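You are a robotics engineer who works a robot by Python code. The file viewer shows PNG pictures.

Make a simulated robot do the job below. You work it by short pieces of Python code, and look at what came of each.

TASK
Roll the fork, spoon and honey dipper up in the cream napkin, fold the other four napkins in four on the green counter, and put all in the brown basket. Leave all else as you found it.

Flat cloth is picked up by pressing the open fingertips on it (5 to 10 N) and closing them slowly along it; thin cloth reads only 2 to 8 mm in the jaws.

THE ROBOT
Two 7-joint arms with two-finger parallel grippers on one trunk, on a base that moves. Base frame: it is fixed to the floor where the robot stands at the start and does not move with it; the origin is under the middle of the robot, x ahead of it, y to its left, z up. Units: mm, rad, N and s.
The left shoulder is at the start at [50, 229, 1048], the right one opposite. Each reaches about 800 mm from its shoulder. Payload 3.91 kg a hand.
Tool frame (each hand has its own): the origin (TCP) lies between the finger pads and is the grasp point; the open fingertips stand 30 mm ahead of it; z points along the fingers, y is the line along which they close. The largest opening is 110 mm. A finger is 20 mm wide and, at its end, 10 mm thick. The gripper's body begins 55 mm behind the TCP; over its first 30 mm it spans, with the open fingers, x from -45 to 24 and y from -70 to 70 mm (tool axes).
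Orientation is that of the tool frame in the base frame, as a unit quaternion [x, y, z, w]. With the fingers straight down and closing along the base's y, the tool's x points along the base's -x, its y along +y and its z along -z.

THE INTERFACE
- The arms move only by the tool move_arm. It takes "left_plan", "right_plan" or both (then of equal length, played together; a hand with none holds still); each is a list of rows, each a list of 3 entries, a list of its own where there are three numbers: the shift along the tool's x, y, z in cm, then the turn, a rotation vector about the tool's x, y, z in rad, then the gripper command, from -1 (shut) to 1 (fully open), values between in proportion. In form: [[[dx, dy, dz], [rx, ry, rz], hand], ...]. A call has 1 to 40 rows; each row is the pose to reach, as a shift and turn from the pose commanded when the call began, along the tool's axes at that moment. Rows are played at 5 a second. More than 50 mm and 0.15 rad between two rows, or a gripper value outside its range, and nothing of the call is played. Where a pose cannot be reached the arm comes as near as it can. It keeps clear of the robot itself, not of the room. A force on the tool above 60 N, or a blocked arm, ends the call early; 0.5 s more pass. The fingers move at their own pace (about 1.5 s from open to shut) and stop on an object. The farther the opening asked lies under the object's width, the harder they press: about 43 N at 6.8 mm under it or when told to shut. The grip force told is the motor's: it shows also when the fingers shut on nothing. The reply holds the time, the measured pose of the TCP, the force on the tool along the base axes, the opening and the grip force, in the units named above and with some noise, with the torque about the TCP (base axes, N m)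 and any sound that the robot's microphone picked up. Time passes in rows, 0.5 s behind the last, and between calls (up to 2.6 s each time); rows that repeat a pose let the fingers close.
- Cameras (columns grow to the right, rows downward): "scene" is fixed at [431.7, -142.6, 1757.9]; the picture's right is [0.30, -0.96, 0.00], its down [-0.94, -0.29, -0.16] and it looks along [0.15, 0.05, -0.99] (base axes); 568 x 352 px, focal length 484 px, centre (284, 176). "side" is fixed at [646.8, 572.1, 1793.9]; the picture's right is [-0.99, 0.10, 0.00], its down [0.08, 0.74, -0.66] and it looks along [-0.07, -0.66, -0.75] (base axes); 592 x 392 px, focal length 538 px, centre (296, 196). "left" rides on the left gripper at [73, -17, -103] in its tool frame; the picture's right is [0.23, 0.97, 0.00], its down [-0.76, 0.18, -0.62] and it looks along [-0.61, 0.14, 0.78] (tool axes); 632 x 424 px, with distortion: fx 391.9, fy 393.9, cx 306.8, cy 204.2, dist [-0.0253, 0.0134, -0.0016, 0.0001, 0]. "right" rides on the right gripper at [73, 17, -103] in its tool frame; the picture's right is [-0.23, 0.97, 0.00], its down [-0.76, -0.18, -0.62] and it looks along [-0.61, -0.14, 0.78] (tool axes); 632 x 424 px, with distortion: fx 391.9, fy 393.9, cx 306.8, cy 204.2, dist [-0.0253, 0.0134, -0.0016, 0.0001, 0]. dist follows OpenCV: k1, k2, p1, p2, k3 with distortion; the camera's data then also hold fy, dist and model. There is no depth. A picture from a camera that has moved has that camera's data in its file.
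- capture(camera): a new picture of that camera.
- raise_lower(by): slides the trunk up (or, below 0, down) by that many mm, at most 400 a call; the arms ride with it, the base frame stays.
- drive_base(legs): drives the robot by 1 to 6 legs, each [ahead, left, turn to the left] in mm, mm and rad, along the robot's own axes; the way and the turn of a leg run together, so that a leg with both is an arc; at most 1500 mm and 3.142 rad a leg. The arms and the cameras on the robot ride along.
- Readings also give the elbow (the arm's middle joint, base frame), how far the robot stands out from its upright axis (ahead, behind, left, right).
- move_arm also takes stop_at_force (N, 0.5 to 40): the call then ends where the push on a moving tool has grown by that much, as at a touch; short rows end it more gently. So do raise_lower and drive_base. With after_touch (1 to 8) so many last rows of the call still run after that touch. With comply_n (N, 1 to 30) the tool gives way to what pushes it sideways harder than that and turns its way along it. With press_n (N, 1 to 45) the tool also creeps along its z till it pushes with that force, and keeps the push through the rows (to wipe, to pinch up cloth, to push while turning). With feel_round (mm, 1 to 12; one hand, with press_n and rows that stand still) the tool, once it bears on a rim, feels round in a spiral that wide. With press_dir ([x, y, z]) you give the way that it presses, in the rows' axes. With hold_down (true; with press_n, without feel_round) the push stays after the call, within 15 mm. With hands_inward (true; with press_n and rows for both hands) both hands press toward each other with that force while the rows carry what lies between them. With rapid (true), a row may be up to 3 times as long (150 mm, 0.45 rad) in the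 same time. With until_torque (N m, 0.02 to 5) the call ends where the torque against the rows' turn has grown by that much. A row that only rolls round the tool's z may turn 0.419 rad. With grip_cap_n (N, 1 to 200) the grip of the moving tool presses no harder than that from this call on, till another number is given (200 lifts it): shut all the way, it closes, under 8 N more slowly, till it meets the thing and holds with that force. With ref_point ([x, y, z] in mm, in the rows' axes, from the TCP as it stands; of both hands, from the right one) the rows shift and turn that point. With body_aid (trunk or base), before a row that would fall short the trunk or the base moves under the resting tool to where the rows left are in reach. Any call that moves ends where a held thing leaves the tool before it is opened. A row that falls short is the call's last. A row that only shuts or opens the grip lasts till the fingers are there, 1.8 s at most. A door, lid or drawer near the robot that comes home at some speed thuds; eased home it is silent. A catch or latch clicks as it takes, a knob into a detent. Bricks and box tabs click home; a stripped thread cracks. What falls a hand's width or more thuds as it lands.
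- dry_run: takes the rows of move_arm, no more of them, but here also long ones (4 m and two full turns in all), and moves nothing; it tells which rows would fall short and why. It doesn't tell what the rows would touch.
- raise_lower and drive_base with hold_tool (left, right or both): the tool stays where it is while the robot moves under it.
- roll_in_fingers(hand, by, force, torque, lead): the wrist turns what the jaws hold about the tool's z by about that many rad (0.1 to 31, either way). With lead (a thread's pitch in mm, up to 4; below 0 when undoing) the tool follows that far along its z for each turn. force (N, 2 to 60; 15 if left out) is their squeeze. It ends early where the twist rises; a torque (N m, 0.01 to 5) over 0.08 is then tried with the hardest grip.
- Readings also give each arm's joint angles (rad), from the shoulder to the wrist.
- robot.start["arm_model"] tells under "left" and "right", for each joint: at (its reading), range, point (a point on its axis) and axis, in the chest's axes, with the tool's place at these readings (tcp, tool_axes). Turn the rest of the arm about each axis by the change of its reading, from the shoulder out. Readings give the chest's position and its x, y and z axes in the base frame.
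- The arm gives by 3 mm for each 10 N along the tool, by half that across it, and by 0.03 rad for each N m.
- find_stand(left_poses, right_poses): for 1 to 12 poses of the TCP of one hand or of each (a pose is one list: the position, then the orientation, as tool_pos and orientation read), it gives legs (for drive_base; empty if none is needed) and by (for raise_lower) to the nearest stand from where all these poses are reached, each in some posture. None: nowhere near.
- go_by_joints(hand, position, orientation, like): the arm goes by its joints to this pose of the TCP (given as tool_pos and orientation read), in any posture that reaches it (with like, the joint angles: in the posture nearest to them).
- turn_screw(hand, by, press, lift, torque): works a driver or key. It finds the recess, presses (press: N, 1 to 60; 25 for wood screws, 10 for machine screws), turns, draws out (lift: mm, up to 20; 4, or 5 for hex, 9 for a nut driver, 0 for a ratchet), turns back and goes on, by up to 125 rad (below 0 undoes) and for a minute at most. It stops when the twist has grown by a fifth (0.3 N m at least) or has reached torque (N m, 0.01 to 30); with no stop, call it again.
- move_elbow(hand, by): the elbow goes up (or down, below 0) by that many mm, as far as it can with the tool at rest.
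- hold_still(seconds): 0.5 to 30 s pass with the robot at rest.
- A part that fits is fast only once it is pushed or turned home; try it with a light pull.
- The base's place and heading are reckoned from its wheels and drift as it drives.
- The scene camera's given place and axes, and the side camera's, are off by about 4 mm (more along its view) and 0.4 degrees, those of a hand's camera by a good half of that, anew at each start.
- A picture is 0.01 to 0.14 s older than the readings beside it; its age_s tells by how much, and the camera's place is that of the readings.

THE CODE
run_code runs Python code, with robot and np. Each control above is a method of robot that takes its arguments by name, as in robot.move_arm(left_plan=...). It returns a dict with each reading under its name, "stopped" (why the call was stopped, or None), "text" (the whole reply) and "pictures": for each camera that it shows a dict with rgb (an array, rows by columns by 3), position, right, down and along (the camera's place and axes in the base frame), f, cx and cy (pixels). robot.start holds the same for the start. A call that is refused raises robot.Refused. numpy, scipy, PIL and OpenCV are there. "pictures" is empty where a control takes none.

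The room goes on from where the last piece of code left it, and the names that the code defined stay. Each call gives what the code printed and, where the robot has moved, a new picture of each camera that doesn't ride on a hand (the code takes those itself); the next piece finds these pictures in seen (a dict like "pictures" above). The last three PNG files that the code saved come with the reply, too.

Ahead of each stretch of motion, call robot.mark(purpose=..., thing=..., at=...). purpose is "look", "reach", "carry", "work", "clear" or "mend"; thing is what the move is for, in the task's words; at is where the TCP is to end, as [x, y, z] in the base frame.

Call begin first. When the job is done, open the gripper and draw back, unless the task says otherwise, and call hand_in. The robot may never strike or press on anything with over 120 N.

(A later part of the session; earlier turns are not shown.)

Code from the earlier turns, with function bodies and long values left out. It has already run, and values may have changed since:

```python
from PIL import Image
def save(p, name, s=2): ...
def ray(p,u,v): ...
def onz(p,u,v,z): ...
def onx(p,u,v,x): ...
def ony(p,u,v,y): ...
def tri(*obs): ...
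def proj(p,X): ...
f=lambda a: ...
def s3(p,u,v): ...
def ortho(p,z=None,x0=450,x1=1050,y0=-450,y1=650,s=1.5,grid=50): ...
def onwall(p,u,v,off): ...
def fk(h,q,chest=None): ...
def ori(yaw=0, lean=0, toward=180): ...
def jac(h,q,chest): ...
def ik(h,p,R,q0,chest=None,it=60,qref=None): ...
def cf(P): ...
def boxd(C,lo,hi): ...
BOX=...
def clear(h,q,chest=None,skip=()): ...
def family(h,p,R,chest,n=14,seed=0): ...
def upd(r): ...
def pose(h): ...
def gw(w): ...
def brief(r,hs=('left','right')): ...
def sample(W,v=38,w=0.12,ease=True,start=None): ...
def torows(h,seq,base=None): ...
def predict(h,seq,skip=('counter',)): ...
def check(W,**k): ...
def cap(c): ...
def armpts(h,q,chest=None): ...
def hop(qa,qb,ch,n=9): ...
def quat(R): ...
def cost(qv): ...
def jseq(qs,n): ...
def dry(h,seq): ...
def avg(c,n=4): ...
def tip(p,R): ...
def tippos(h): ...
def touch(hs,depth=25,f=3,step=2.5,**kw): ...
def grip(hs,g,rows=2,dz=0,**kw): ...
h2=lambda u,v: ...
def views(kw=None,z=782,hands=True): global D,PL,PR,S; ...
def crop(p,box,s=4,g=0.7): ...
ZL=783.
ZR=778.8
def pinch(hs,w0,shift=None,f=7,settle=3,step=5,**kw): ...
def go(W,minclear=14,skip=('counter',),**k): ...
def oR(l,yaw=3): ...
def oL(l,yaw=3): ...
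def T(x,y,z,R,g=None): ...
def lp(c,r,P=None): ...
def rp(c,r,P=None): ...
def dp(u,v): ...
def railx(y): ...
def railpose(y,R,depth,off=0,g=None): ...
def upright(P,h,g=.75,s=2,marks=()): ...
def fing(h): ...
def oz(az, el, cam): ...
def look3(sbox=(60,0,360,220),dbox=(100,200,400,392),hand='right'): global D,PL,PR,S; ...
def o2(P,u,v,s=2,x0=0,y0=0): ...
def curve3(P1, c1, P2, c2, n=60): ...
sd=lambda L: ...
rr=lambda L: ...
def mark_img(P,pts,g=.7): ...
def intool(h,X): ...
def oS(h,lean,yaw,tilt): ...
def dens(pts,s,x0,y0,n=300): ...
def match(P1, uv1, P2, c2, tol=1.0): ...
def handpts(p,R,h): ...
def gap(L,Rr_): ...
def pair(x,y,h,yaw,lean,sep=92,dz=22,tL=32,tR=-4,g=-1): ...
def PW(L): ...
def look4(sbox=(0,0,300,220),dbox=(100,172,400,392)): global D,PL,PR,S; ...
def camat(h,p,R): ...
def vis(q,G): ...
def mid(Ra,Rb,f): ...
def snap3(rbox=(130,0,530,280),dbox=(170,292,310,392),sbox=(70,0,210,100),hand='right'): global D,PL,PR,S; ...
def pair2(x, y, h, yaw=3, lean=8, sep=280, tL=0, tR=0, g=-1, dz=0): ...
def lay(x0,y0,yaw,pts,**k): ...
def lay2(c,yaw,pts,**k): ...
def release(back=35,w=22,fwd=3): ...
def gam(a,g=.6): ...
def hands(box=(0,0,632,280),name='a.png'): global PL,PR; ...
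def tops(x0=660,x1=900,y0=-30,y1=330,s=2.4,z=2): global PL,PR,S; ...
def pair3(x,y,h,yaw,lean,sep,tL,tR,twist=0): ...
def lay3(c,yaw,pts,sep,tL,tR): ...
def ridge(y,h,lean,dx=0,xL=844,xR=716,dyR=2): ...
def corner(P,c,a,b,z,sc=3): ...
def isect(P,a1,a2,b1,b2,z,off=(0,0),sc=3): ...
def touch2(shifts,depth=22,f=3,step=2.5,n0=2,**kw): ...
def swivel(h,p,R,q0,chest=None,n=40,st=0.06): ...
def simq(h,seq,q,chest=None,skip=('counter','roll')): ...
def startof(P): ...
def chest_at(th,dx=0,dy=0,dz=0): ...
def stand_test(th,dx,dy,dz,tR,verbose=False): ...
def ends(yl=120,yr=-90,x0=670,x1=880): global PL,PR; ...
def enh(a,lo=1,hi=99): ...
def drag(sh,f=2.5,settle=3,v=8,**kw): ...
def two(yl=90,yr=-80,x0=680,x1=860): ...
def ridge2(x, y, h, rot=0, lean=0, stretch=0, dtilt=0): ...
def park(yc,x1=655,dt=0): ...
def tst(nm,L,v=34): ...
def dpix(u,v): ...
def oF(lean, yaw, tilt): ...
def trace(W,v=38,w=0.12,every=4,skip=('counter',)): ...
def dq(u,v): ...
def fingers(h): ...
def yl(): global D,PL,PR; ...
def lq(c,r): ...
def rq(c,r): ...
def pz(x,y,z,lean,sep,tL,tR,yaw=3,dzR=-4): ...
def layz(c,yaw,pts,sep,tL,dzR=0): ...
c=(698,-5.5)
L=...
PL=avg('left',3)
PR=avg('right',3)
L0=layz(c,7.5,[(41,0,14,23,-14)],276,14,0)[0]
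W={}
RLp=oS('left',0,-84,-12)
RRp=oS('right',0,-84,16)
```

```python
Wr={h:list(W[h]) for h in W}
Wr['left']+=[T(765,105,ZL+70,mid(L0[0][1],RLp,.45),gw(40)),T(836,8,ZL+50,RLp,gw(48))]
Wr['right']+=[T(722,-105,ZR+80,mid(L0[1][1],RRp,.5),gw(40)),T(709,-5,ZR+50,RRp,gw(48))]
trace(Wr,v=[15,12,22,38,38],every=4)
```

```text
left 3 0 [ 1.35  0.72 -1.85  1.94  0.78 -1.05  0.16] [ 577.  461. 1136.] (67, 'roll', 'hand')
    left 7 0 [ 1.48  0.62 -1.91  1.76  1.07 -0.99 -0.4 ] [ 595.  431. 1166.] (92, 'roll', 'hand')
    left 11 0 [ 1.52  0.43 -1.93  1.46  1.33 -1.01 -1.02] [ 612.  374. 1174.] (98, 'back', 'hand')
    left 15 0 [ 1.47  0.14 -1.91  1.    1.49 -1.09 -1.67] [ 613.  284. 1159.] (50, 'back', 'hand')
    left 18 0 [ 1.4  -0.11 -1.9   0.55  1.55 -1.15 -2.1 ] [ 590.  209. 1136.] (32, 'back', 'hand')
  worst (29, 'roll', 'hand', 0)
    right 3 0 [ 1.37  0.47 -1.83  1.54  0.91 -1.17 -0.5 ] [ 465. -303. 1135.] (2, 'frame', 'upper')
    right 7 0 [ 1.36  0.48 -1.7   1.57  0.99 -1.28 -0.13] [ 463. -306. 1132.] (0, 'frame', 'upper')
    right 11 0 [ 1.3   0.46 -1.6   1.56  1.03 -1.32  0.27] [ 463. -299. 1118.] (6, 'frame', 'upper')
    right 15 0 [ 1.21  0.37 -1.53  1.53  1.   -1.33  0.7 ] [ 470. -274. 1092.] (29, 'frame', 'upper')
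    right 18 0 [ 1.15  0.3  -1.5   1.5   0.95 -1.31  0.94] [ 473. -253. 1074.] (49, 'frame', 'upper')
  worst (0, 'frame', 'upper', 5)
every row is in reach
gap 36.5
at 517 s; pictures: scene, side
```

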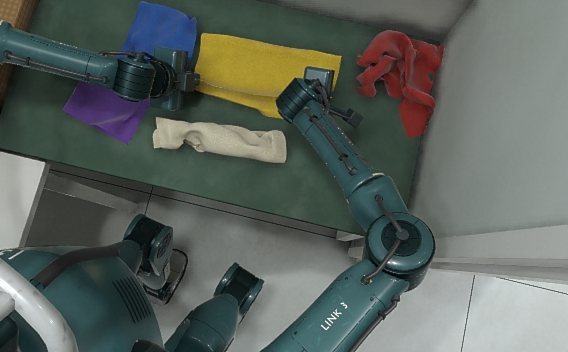

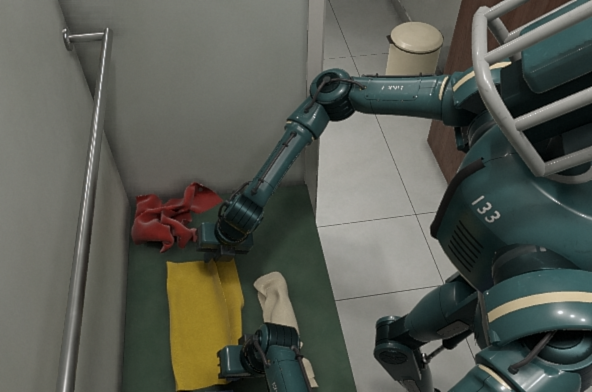

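```python
Wr={h:list(W[h]) for h in W}
Ra=layz(c,7.5,[(41,0,14,19,-17)],276,14,0)[0][1][1];Rb=layz(c,7.5,[(41,0,14,8,-23)],276,14,0)[0][1][1]
t0=np.array([757,-136.5,ZR+14.])
Wr['right']=[T(*t0,L0[1][1],-1),T(*(t0+[-2,0,4]),Ra,gw(22)),T(*(t0+[-16,2,34]),Rb,gw(30)),T(728,-85,ZR+62,ori(55,17,115),gw(40)),T(709,-5,ZR+50,RRp,gw(48))]
Wr['left']+=[T(765,105,ZL+70,mid(L0[0][1],RLp,.45),gw(40)),T(836,8,ZL+50,RLp,gw(48))]
trace(Wr,v=[15,12,22,38,38],every=2)
```

```text
left 1 0 [ 1.28  0.68 -1.86  1.83  0.73 -0.98  0.19] [ 578.  450. 1117.] (33, 'roll', 'hand')
    left 3 0 [ 1.34  0.72 -1.85  1.95  0.77 -1.05  0.18] [ 577.  461. 1134.] (66, 'roll', 'hand')
    left 5 0 [ 1.43  0.69 -1.89  1.88  0.93 -1.02 -0.11] [ 586.  450. 1153.] (81, 'roll', 'hand')
    left 7 0 [ 1.49  0.6  -1.91  1.74  1.1  -0.99 -0.45] [ 597.  426. 1167.] (93, 'roll', 'hand')
    left 9 0 [ 1.52  0.51 -1.93  1.58  1.25 -0.99 -0.78] [ 607.  397. 1174.] (98, 'roll', 'hand')
    left 11 0 [ 1.52  0.4  -1.93  1.41  1.35 -1.01 -1.09] [ 613.  366. 1174.] (91, 'back', 'hand')
    left 13 0 [ 1.51  0.28 -1.92  1.22  1.44 -1.05 -1.39] [ 616.  327. 1169.] (67, 'back', 'hand')
    left 15 0 [ 1.47  0.12 -1.91  0.97  1.5  -1.1  -1.7 ] [ 612.  279. 1157.] (47, 'back', 'hand')
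    left 17 0 [ 1.41 -0.06 -1.9   0.65  1.54 -1.14 -2.02] [ 596.  224. 1140.] (35, 'back', 'hand')
    left 18 0 [ 1.4  -0.11 -1.9   0.55  1.55 -1.15 -2.1 ] [ 590.  209. 1136.] (32, 'back', 'hand')
  worst (29, 'roll', 'hand', 0)
    right 1 0 [ 1.33  0.34 -1.86  1.32  0.95 -1.16 -0.62] [ 481. -270. 1119.] (28, 'roll', 'hand')
    right 3 0 [ 1.39  0.25 -1.85  1.24  1.11 -1.39 -0.71] [ 497. -245. 1136.] (56, 'frame', 'upper')
    right 5 0 [ 1.39  0.25 -1.8   1.25  1.13 -1.42 -0.5 ] [ 498. -244. 1135.] (57, 'frame', 'upper')
    right 7 0 [ 1.37  0.24 -1.75  1.26  1.15 -1.45 -0.27] [ 498. -240. 1131.] (61, 'frame', 'upper')
    right 9 0 [ 1.35  0.23 -1.71  1.26  1.15 -1.46 -0.04] [ 499. -236. 1126.] (64, 'frame', 'upper')
    right 11 0 [ 1.32  0.25 -1.66  1.31  1.15 -1.43  0.19] [ 494. -242. 1118.] (59, 'frame', 'upper')
    right 13 0 [ 1.28  0.27 -1.61  1.37  1.12 -1.39  0.43] [ 489. -247. 1109.] (54, 'frame', 'upper')
    right 15 0 [ 1.24  0.29 -1.57  1.43  1.07 -1.34  0.68] [ 483. -252. 1097.] (50, 'frame', 'upper')
    right 17 0 [ 1.19  0.3  -1.55  1.49  1.   -1.3   0.91] [ 477. -254. 1084.] (48, 'frame', 'upper')
    right 18 0 [ 1.18  0.3  -1.54  1.5   0.98 -1.29  0.96] [ 476. -254. 1081.] (48, 'frame', 'upper')
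  worst (19, 'frame', 'upper', 0)
every row is in reach
gap 16.2
at 517 s; pictures: scene, side
```

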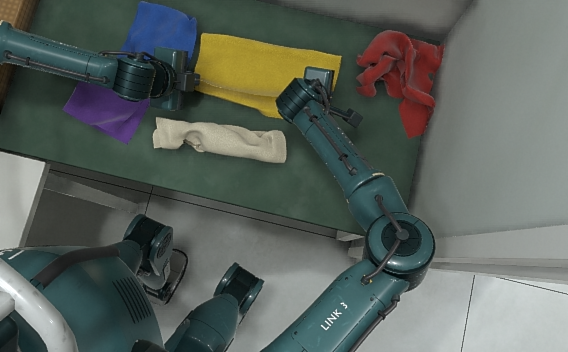

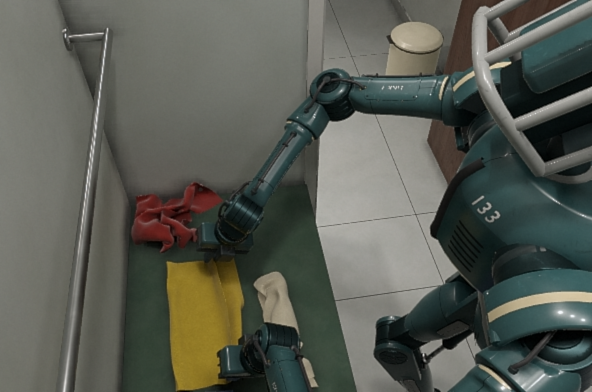

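```python
robot.mark(purpose='clear',thing='yellow napkin',at=[730,0,850])
r=go({h:Wr[h][:3] for h in Wr},v=[12,8,16],minclear=15)
views(dict(x0=620,x1=940,y0=-200,y1=200,s=2.2,grid=25))
```

```text
t 518.7 stopped None
  left [691.1 146.1 859.8] z [ 0.4  -0.19 -0.9 ] F [-1.1, 0.6, 0.5] open 30.4 gf 0.1 el [ 575.  462. 1131.] q [ 1.33  0.73 -1.84  1.95  0.76 -1.06  0.2 ] (65, 'roll', 'hand')
  right [ 736.1 -124.   854.7] z [ 0.18 -0.37 -0.91] F [0.6, 0.3, -0.2] open 29.8 gf 0.0 el [ 497. -246. 1138.] q [ 1.4   0.26 -1.87  1.25  1.12 -1.37 -0.74] (54, 'frame', 'upper')
  * left joints allow a turn about the tool's z of [3.665, -4.014]
  * right joints allow a turn about the tool's z of [4.712, -2.269]
at 519 s; pictures: scene, side, a.png, b.png
```

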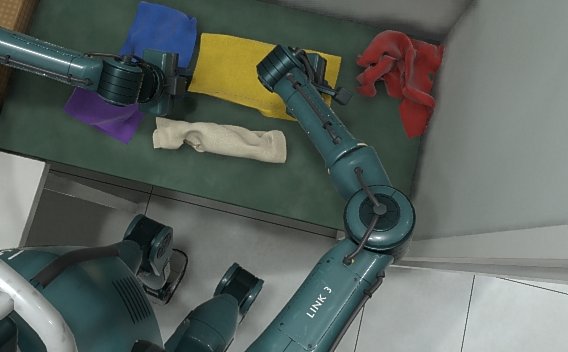

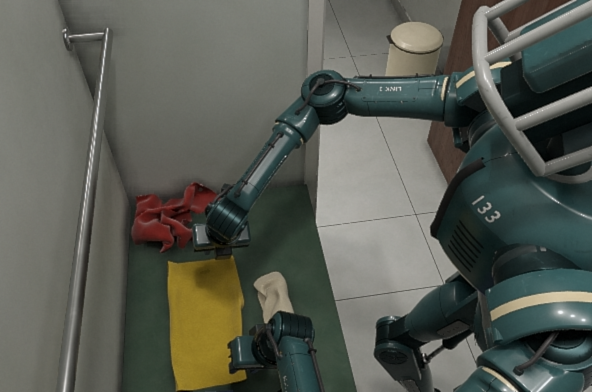

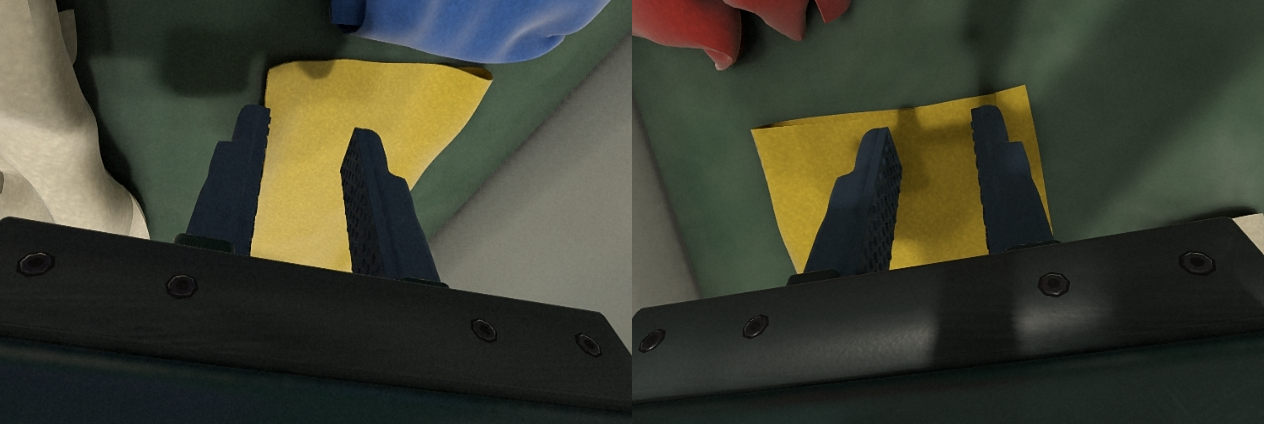

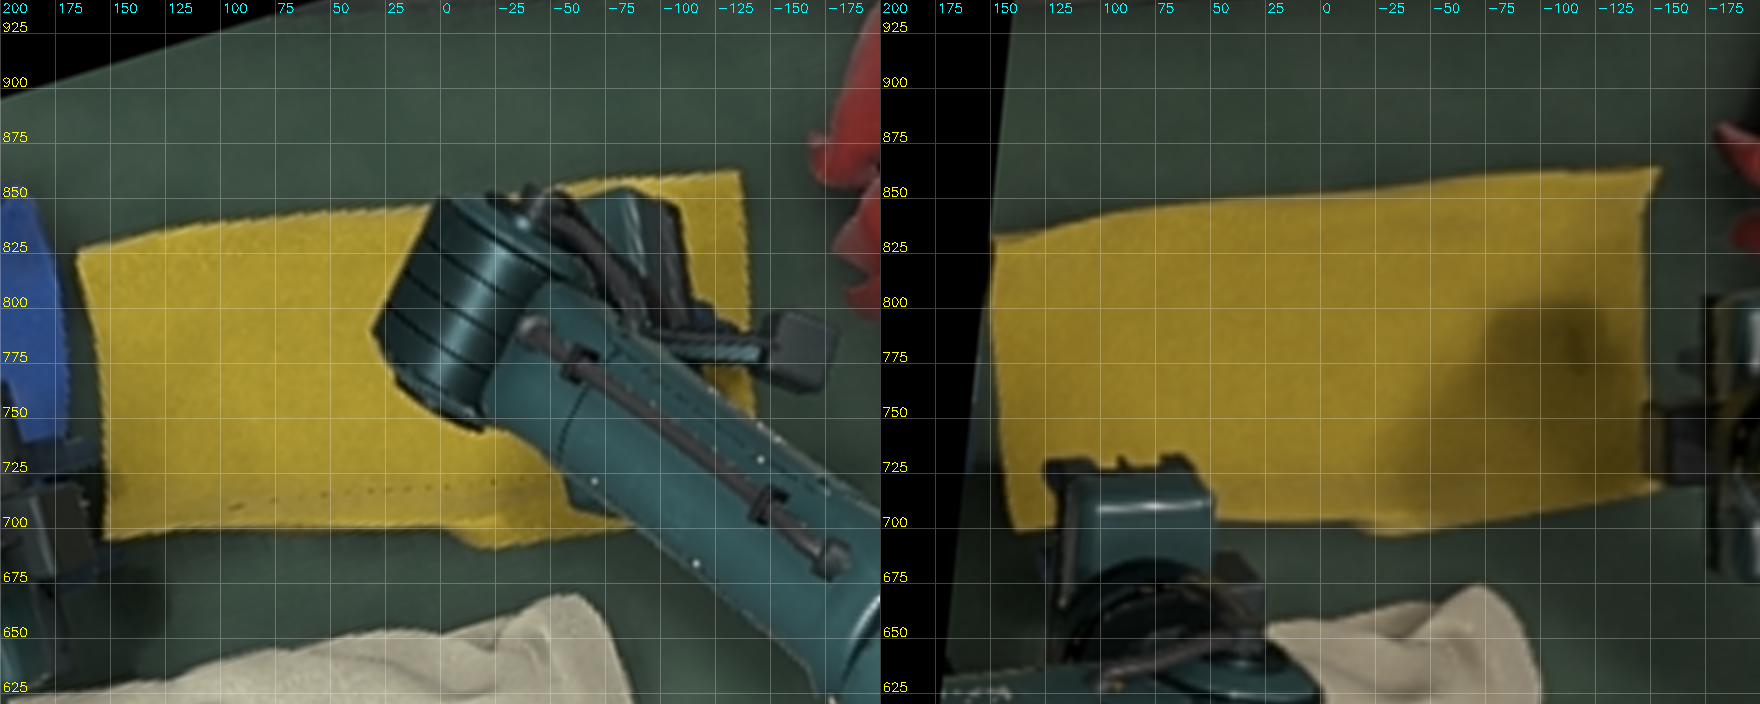

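```python
W={'left':[T(800,115,ZL+72,mid(pose('left')[1],RLp,.5),gw(40)),T(836,8,ZL+50,RLp,gw(48))],
   'right':[T(718,-85,ZR+66,ori(50,16,125),gw(40)),T(709,-5,ZR+50,RRp,gw(48))]}
trace(W,every=4)
S_=sample(W);g_=min(gap(a,b) for a,b in zip(S_['left'],S_['right']))
if g_>25:
    robot.mark(purpose='reach',thing='yellow napkin',at=[772,0,815])
    r=go(W,minclear=15);tops(660,900,-170,170,2.6)
```

```text
left 3 0 [ 1.47  0.64 -1.89  1.7   1.09 -0.97 -0.41] [ 593.  436. 1162.] (89, 'roll', 'hand')
    left 7 0 [ 1.51  0.47 -1.91  1.41  1.35 -0.99 -1.06] [ 609.  387. 1172.] (77, 'back', 'hand')
    left 11 0 [ 1.48  0.22 -1.9   1.04  1.49 -1.08 -1.62] [ 615.  308. 1161.] (39, 'back', 'hand')
    left 15 0 [ 1.39 -0.11 -1.89  0.56  1.54 -1.15 -2.1 ] [ 590.  210. 1136.] (32, 'back', 'hand')
  worst (32, 'back', 'hand', 13)
    right 3 0 [ 1.39  0.28 -1.78  1.32  1.14 -1.42 -0.34] [ 494. -253. 1136.] (48, 'frame', 'upper')
    right 7 0 [ 1.35  0.29 -1.69  1.38  1.13 -1.43  0.13] [ 491. -256. 1126.] (45, 'frame', 'upper')
    right 11 0 [ 1.27  0.31 -1.6   1.45  1.08 -1.36  0.58] [ 483. -259. 1105.] (42, 'frame', 'upper')
    right 15 0 [ 1.18  0.3  -1.55  1.5   0.98 -1.29  0.96] [ 476. -254. 1082.] (48, 'frame', 'upper')
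  worst (42, 'frame', 'upper', 10)
every row is in reach
gap 42.0
t 522.4 stopped None
  left [829.8   6.9 862.7] z [ 0.21  0.02 -0.98] F [-0.6, 0.0, 0.2] open 46.8 gf 0.0 el [ 590.  210. 1133.] q [ 1.38 -0.11 -1.85  0.56  1.51 -1.16 -2.1 ] (33, 'back', 'hand')
  right [701.7  -5.3 857.5] z [ 0.27  0.03 -0.96] F [0.5, 1.2, 0.7] open 47.4 gf 0.1 el [ 477. -252. 1082.] q [ 1.18  0.29 -1.54  1.48  0.98 -1.3   0.96] (50, 'frame', 'upper')
  * left joints allow a turn about the tool's z of [0.873, -5.061]
  * right joints allow a turn about the tool's z of [2.618, -2.967]
at 522 s; pictures: scene, side, a.png, b.png
```

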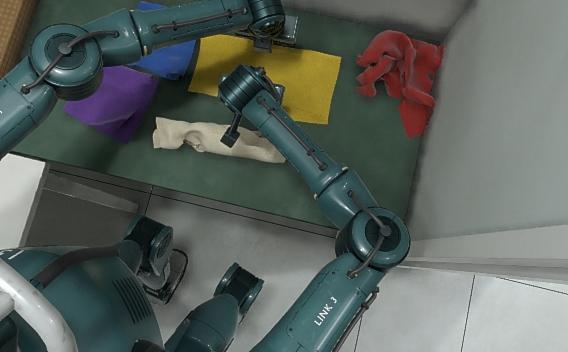

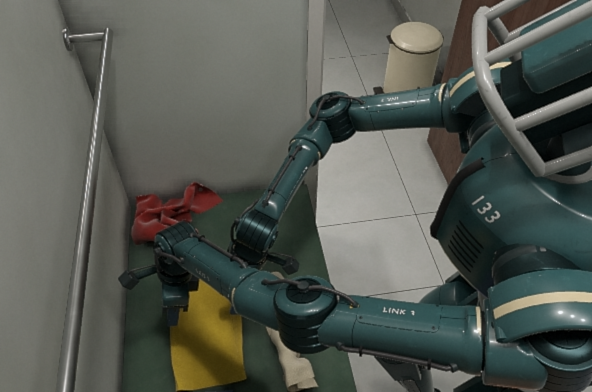

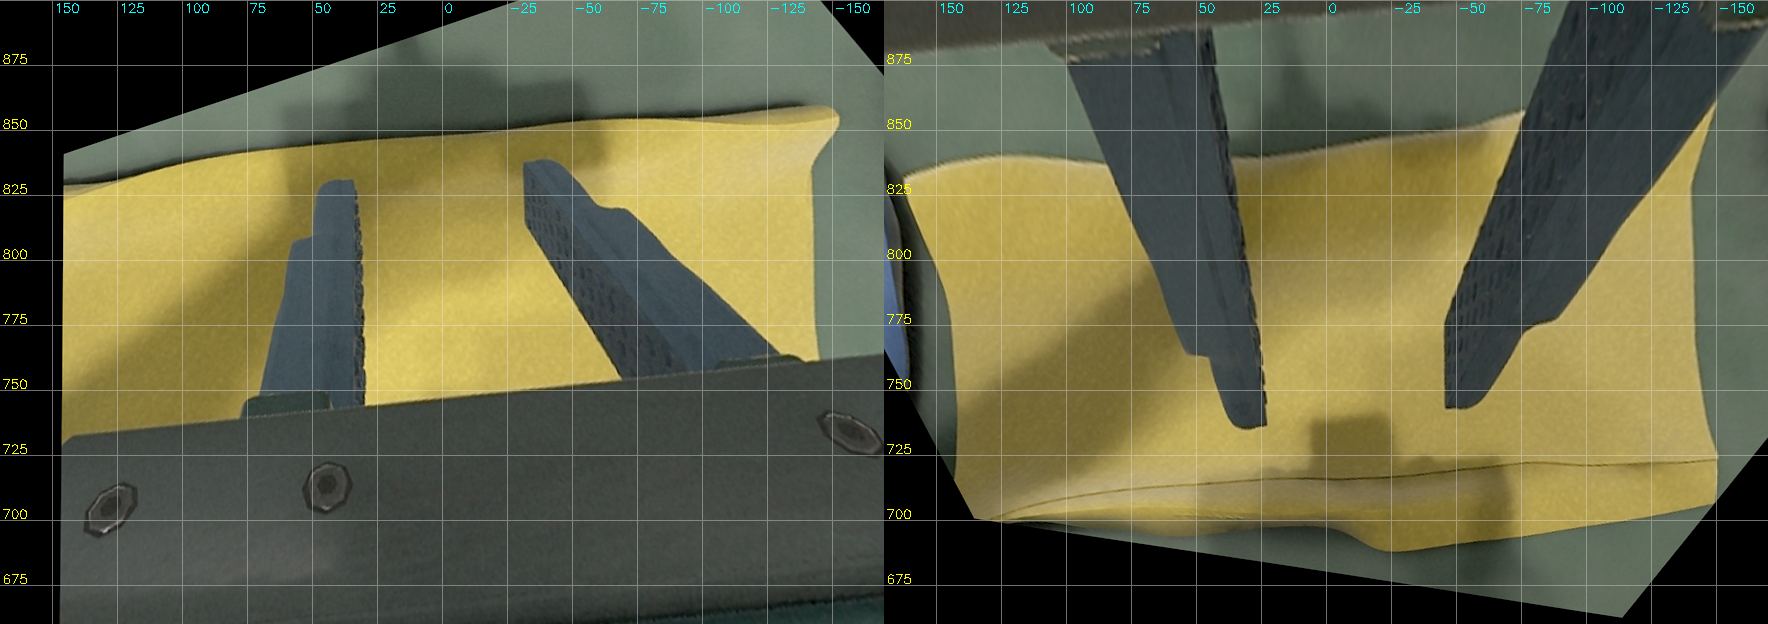

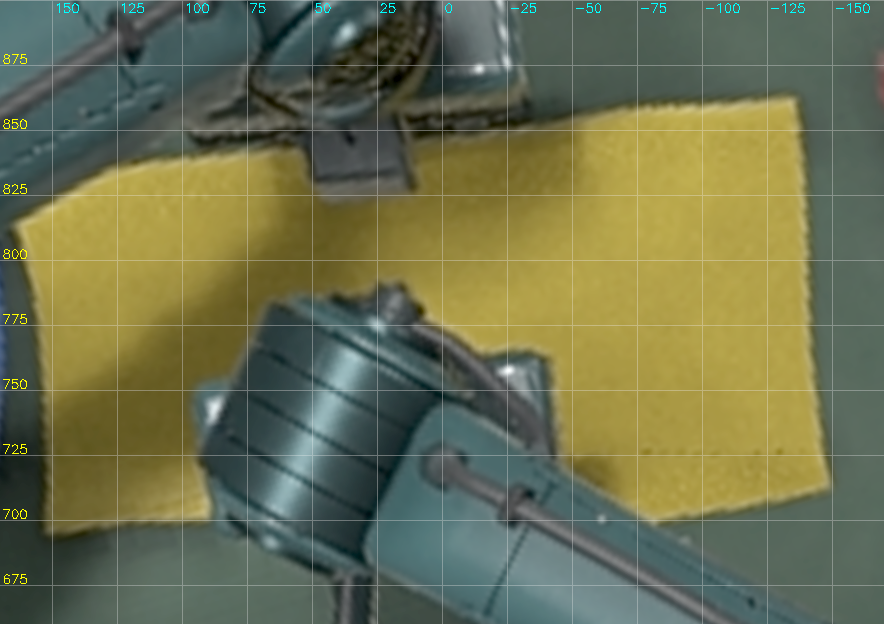

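```python
robot.mark(purpose='reach',thing='yellow napkin',at=[773,3,810])
r=go({'left':[T(834,9,ZL+18,RLp,gw(48))],'right':[T(713.5,-3,ZR+18,RRp,gw(48))]},v=20,minclear=15)
r=touch2({'left':[0,0],'right':[0,0]},depth=22)
tops(660,900,-110,110,3.6)
```

```text
t 523.7 stopped None
  left [827.6   8.4 830.4] z [ 0.21  0.02 -0.98] F [-0.5, -0.1, 0.3] open 46.8 gf 0.1 el [ 580.  198. 1112.] q [ 1.31 -0.15 -1.85  0.45  1.49 -1.12 -2.15] (34, 'back', 'hand')
  right [704.7  -3.8 825.1] z [ 0.28  0.03 -0.96] F [0.6, 1.2, 0.9] open 47.4 gf 0.1 el [ 476. -244. 1070.] q [ 1.15  0.27 -1.59  1.42  0.95 -1.22  0.95] (58, 'frame', 'upper')
  * left joints allow a turn about the tool's z of [0.873, -5.061]
  * right joints allow a turn about the tool's z of [2.443, -2.967]
t 525.8 stopped stopped in row 8 (left hand): the force on the tool changed by as much as was asked; the commanded pose now lies on the row's line, as far along as the tool got
  left [828.    8.1 815.5] z [ 0.21  0.02 -0.98] F [-0.6, -0.2, 0.8] open 47.1 gf 0.1 el [ 568.  182. 1100.] q [ 1.27 -0.21 -1.83  0.32  1.49 -1.1  -2.22] (34, 'back', 'hand')
  right [705.   -4.4 810.1] z [ 0.28  0.03 -0.96] F [0.8, 1.2, 1.5] open 47.4 gf 0.1 el [ 473. -241. 1062.] q [ 1.12  0.26 -1.59  1.38  0.94 -1.19  0.94] (44, 'roll', 'hand')
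  * left joints allow a turn about the tool's z of [0.698, -5.236]
  * right joints allow a turn about the tool's z of [2.443, -2.967]
  * stopped in row 8 (left hand) the force on the tool changed by as much as was asked; the commanded pose now lies on the row's line, as far along as the tool got
  tips [array([834.2,   8.7, 786.2]), array([713.3,  -3.5, 781.3])]
at 526 s; pictures: scene, side, a.png, b.png
```

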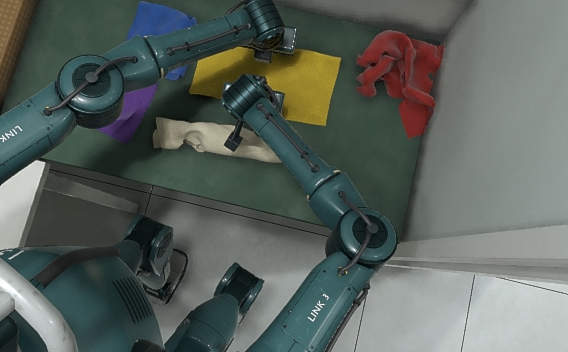

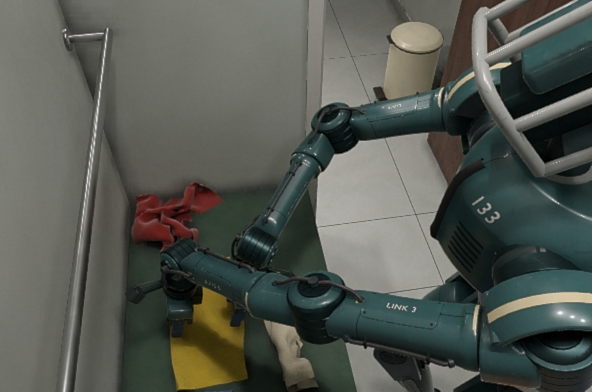

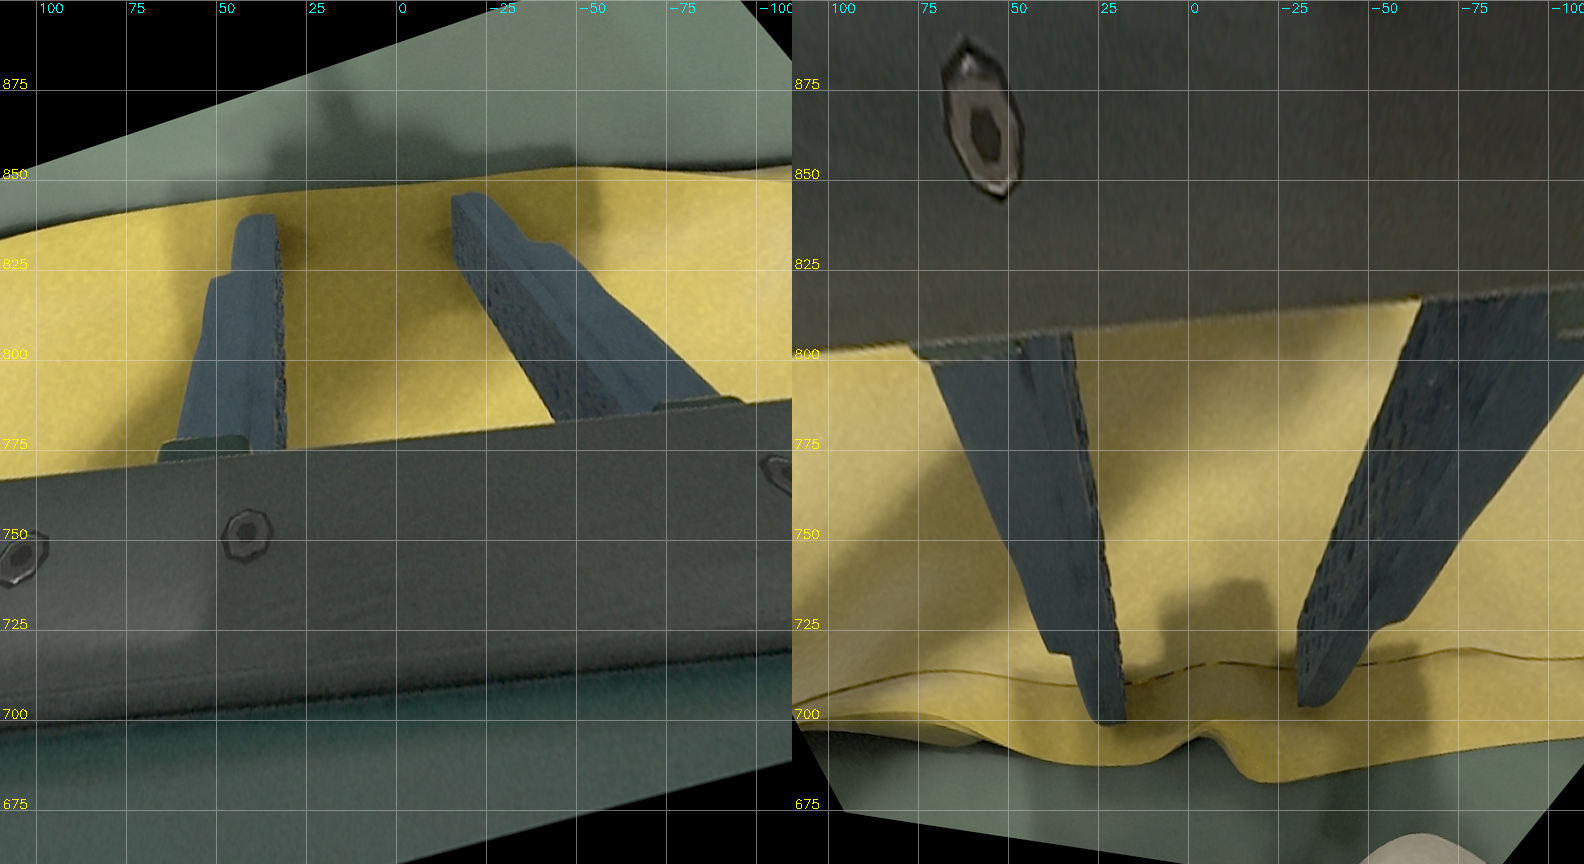

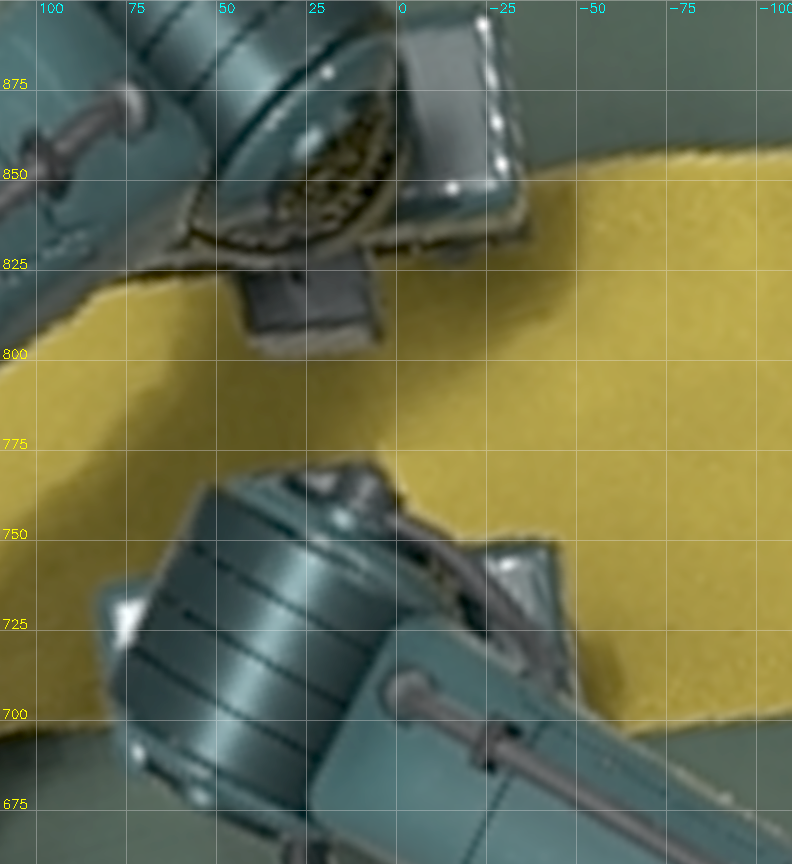

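```python
robot.mark(purpose='work',thing='yellow napkin',at=[773,3,812])
r=pinch(['left','right'],48,step=4)
hands()
```

```text
t 531.4 stopped None
  left [828.2   6.9 815.3] z [ 0.21  0.02 -0.98] F [0.0, -1.3, 6.3] open 6.2 gf 26.6 el [ 564.  176. 1098.] q [ 1.26 -0.24 -1.82  0.27  1.48 -1.09 -2.24] (35, 'back', 'hand')
  right [706.3  -3.3 810. ] z [ 0.28  0.03 -0.96] F [0.3, 0.4, 8.3] open 4.0 gf 43.0 el [ 473. -240. 1061.] q [ 1.12  0.26 -1.59  1.38  0.93 -1.18  0.93] (43, 'roll', 'hand')
  * left_mean force [-0.86, -0.35, 6.64]
  * right_mean force [0.3, 1.94, 7.01]
  * left joints allow a turn about the tool's z of [0.698, -5.236]
  * right joints allow a turn about the tool's z of [2.443, -2.967]
  tips [array([834.5,   7.6, 786. ]), array([714.8,  -2.3, 781.2])]
at 531 s; pictures: scene, side, a.png
```

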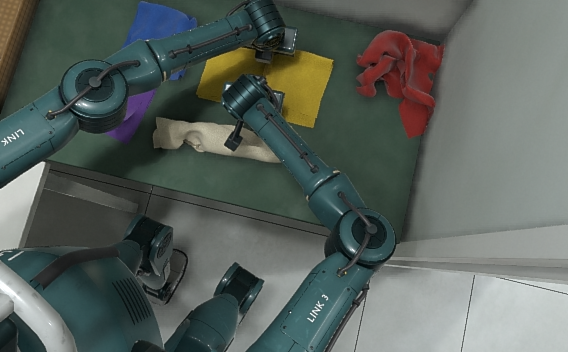

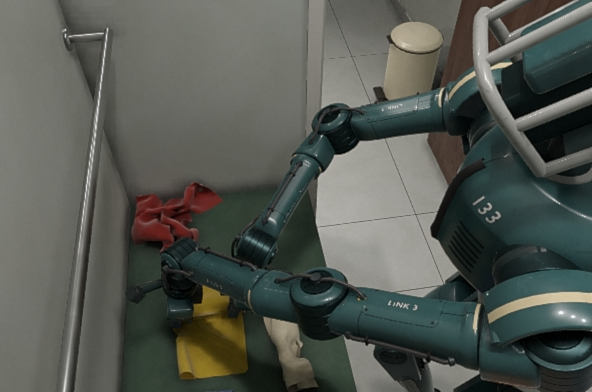

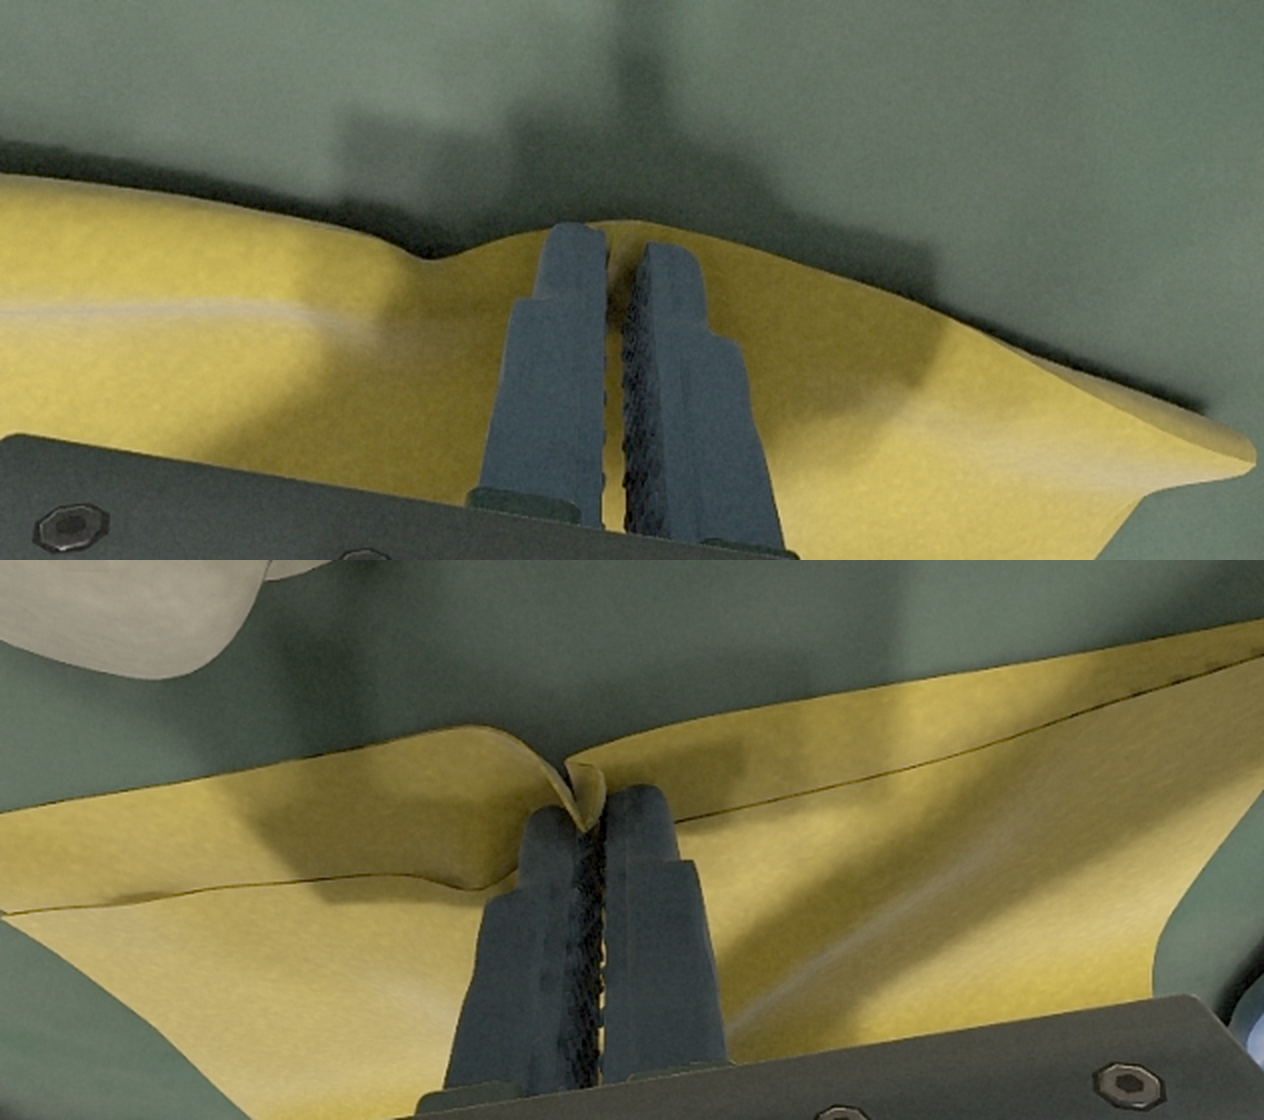

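```python
tl0,tr0=tippos('left'),tippos('right');RLm,RRm=pose('left')[1],pose('right')[1]
print((tl0+tr0)/2,np.linalg.norm((tl0-tr0)[:2]))
def plan_y(yc,xe,dt,rot=85,lean=(0,4,8,12)):
    x1=xe+123
    A=[ridge2(772,3,40),ridge2(760,-5,120,5,0,0,-4),ridge2(730,-30,190,20,0,0,-10)]
    B=[ridge2(690,(yc-30)/2,190,55,0,0,dt*.75),ridge2(x1+3,yc,150,rot,lean[0],0,dt)]
    C=[ridge2(x1-3,yc,128,rot,lean[0],0,dt),ridge2(x1-33,yc,98,rot,lean[1],0,dt),ridge2(x1-79,yc,56,rot,lean[2],0,dt),ridge2(xe,yc,12,rot,lean[3],0,dt)]
    return A,B,C
A,B,C=plan_y(-180,548,-30)
trace(PW(A+B+C),every=3)
```

```text
[774.62541055   2.63423627 783.60443487] 120.15159127289489
    left 2 0 [ 1.46 -0.06 -1.79  0.68  1.51 -1.28 -2.01] [ 598.  225. 1156.] (37, 'back', 'hand')
    left 5 0 [ 1.62 -0.02 -1.7   0.81  1.64 -1.51 -1.71] [ 604.  236. 1207.] (56, 'back', 'hand')
    left 8 0 [ 1.61  0.01 -1.65  0.91  1.71 -1.51 -1.31] [ 606.  244. 1204.] (80, 'rail', 'fore')
    left 11 0 [ 1.59  0.03 -1.61  1.01  1.75 -1.44 -0.91] [ 608.  250. 1199.] (99, 'rail', 'fore')
    left 14 0 [ 1.55 -0.01 -1.63  1.1   1.7  -1.27 -0.46] [ 604.  237. 1189.] (145, 'rail', 'fore')
    left 17 0 [ 1.48 -0.01 -1.74  1.27  1.53 -1.07 -0.07] [ 603.  239. 1163.] (157, 'roll', 'hand')
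    left 20 0 [ 1.42 -0.07 -1.94  1.51  1.16 -0.95  0.38] [ 595.  222. 1142.] (93, 'roll', 'hand')
    left 22 0 [ 1.37 -0.12 -2.01  1.54  1.01 -0.96  0.53] [ 587.  209. 1126.] (71, 'roll', 'hand')
  worst (35, 'back', 'hand', 0)
    right 2 0 [ 1.26  0.32 -1.51  1.54  1.09 -1.36  0.88] [ 480. -262. 1104.] (40, 'frame', 'upper')
    right 5 0 [ 1.42  0.45 -1.41  1.65  1.38 -1.57  0.56] [ 471. -299. 1156.] (4, 'frame', 'upper')
    right 8 0 [ 1.45  0.54 -1.43  1.63  1.47 -1.65  0.14] [ 457. -321. 1165.] (-10, 'frame', 'upper')
    right 11 0 [ 1.48  0.59 -1.47  1.58  1.48 -1.73 -0.28] [ 446. -334. 1174.] (-12, 'frame', 'upper')
    right 14 0 [ 1.49  0.67 -1.53  1.54  1.39 -1.7  -0.73] [ 430. -351. 1175.] (-7, 'frame', 'fore')
    right 17 0 [ 1.4   0.74 -1.61  1.64  1.24 -1.56 -0.86] [ 410. -366. 1152.] (-4, 'frame', 'fore')
    right 20 0 [ 1.23  0.94 -1.71  1.97  0.94 -1.37 -0.6 ] [ 350. -399. 1126.] (29, 'frame', 'fore')
    right 22 0 [ 1.15  0.99 -1.76  2.04  0.79 -1.31 -0.51] [ 331. -405. 1116.] (46, 'frame', 'fore')
  worst (-12, 'frame', 'upper', 9)
every row is in reach
gap 32.8
at 531 s; pictures: scene, side
```

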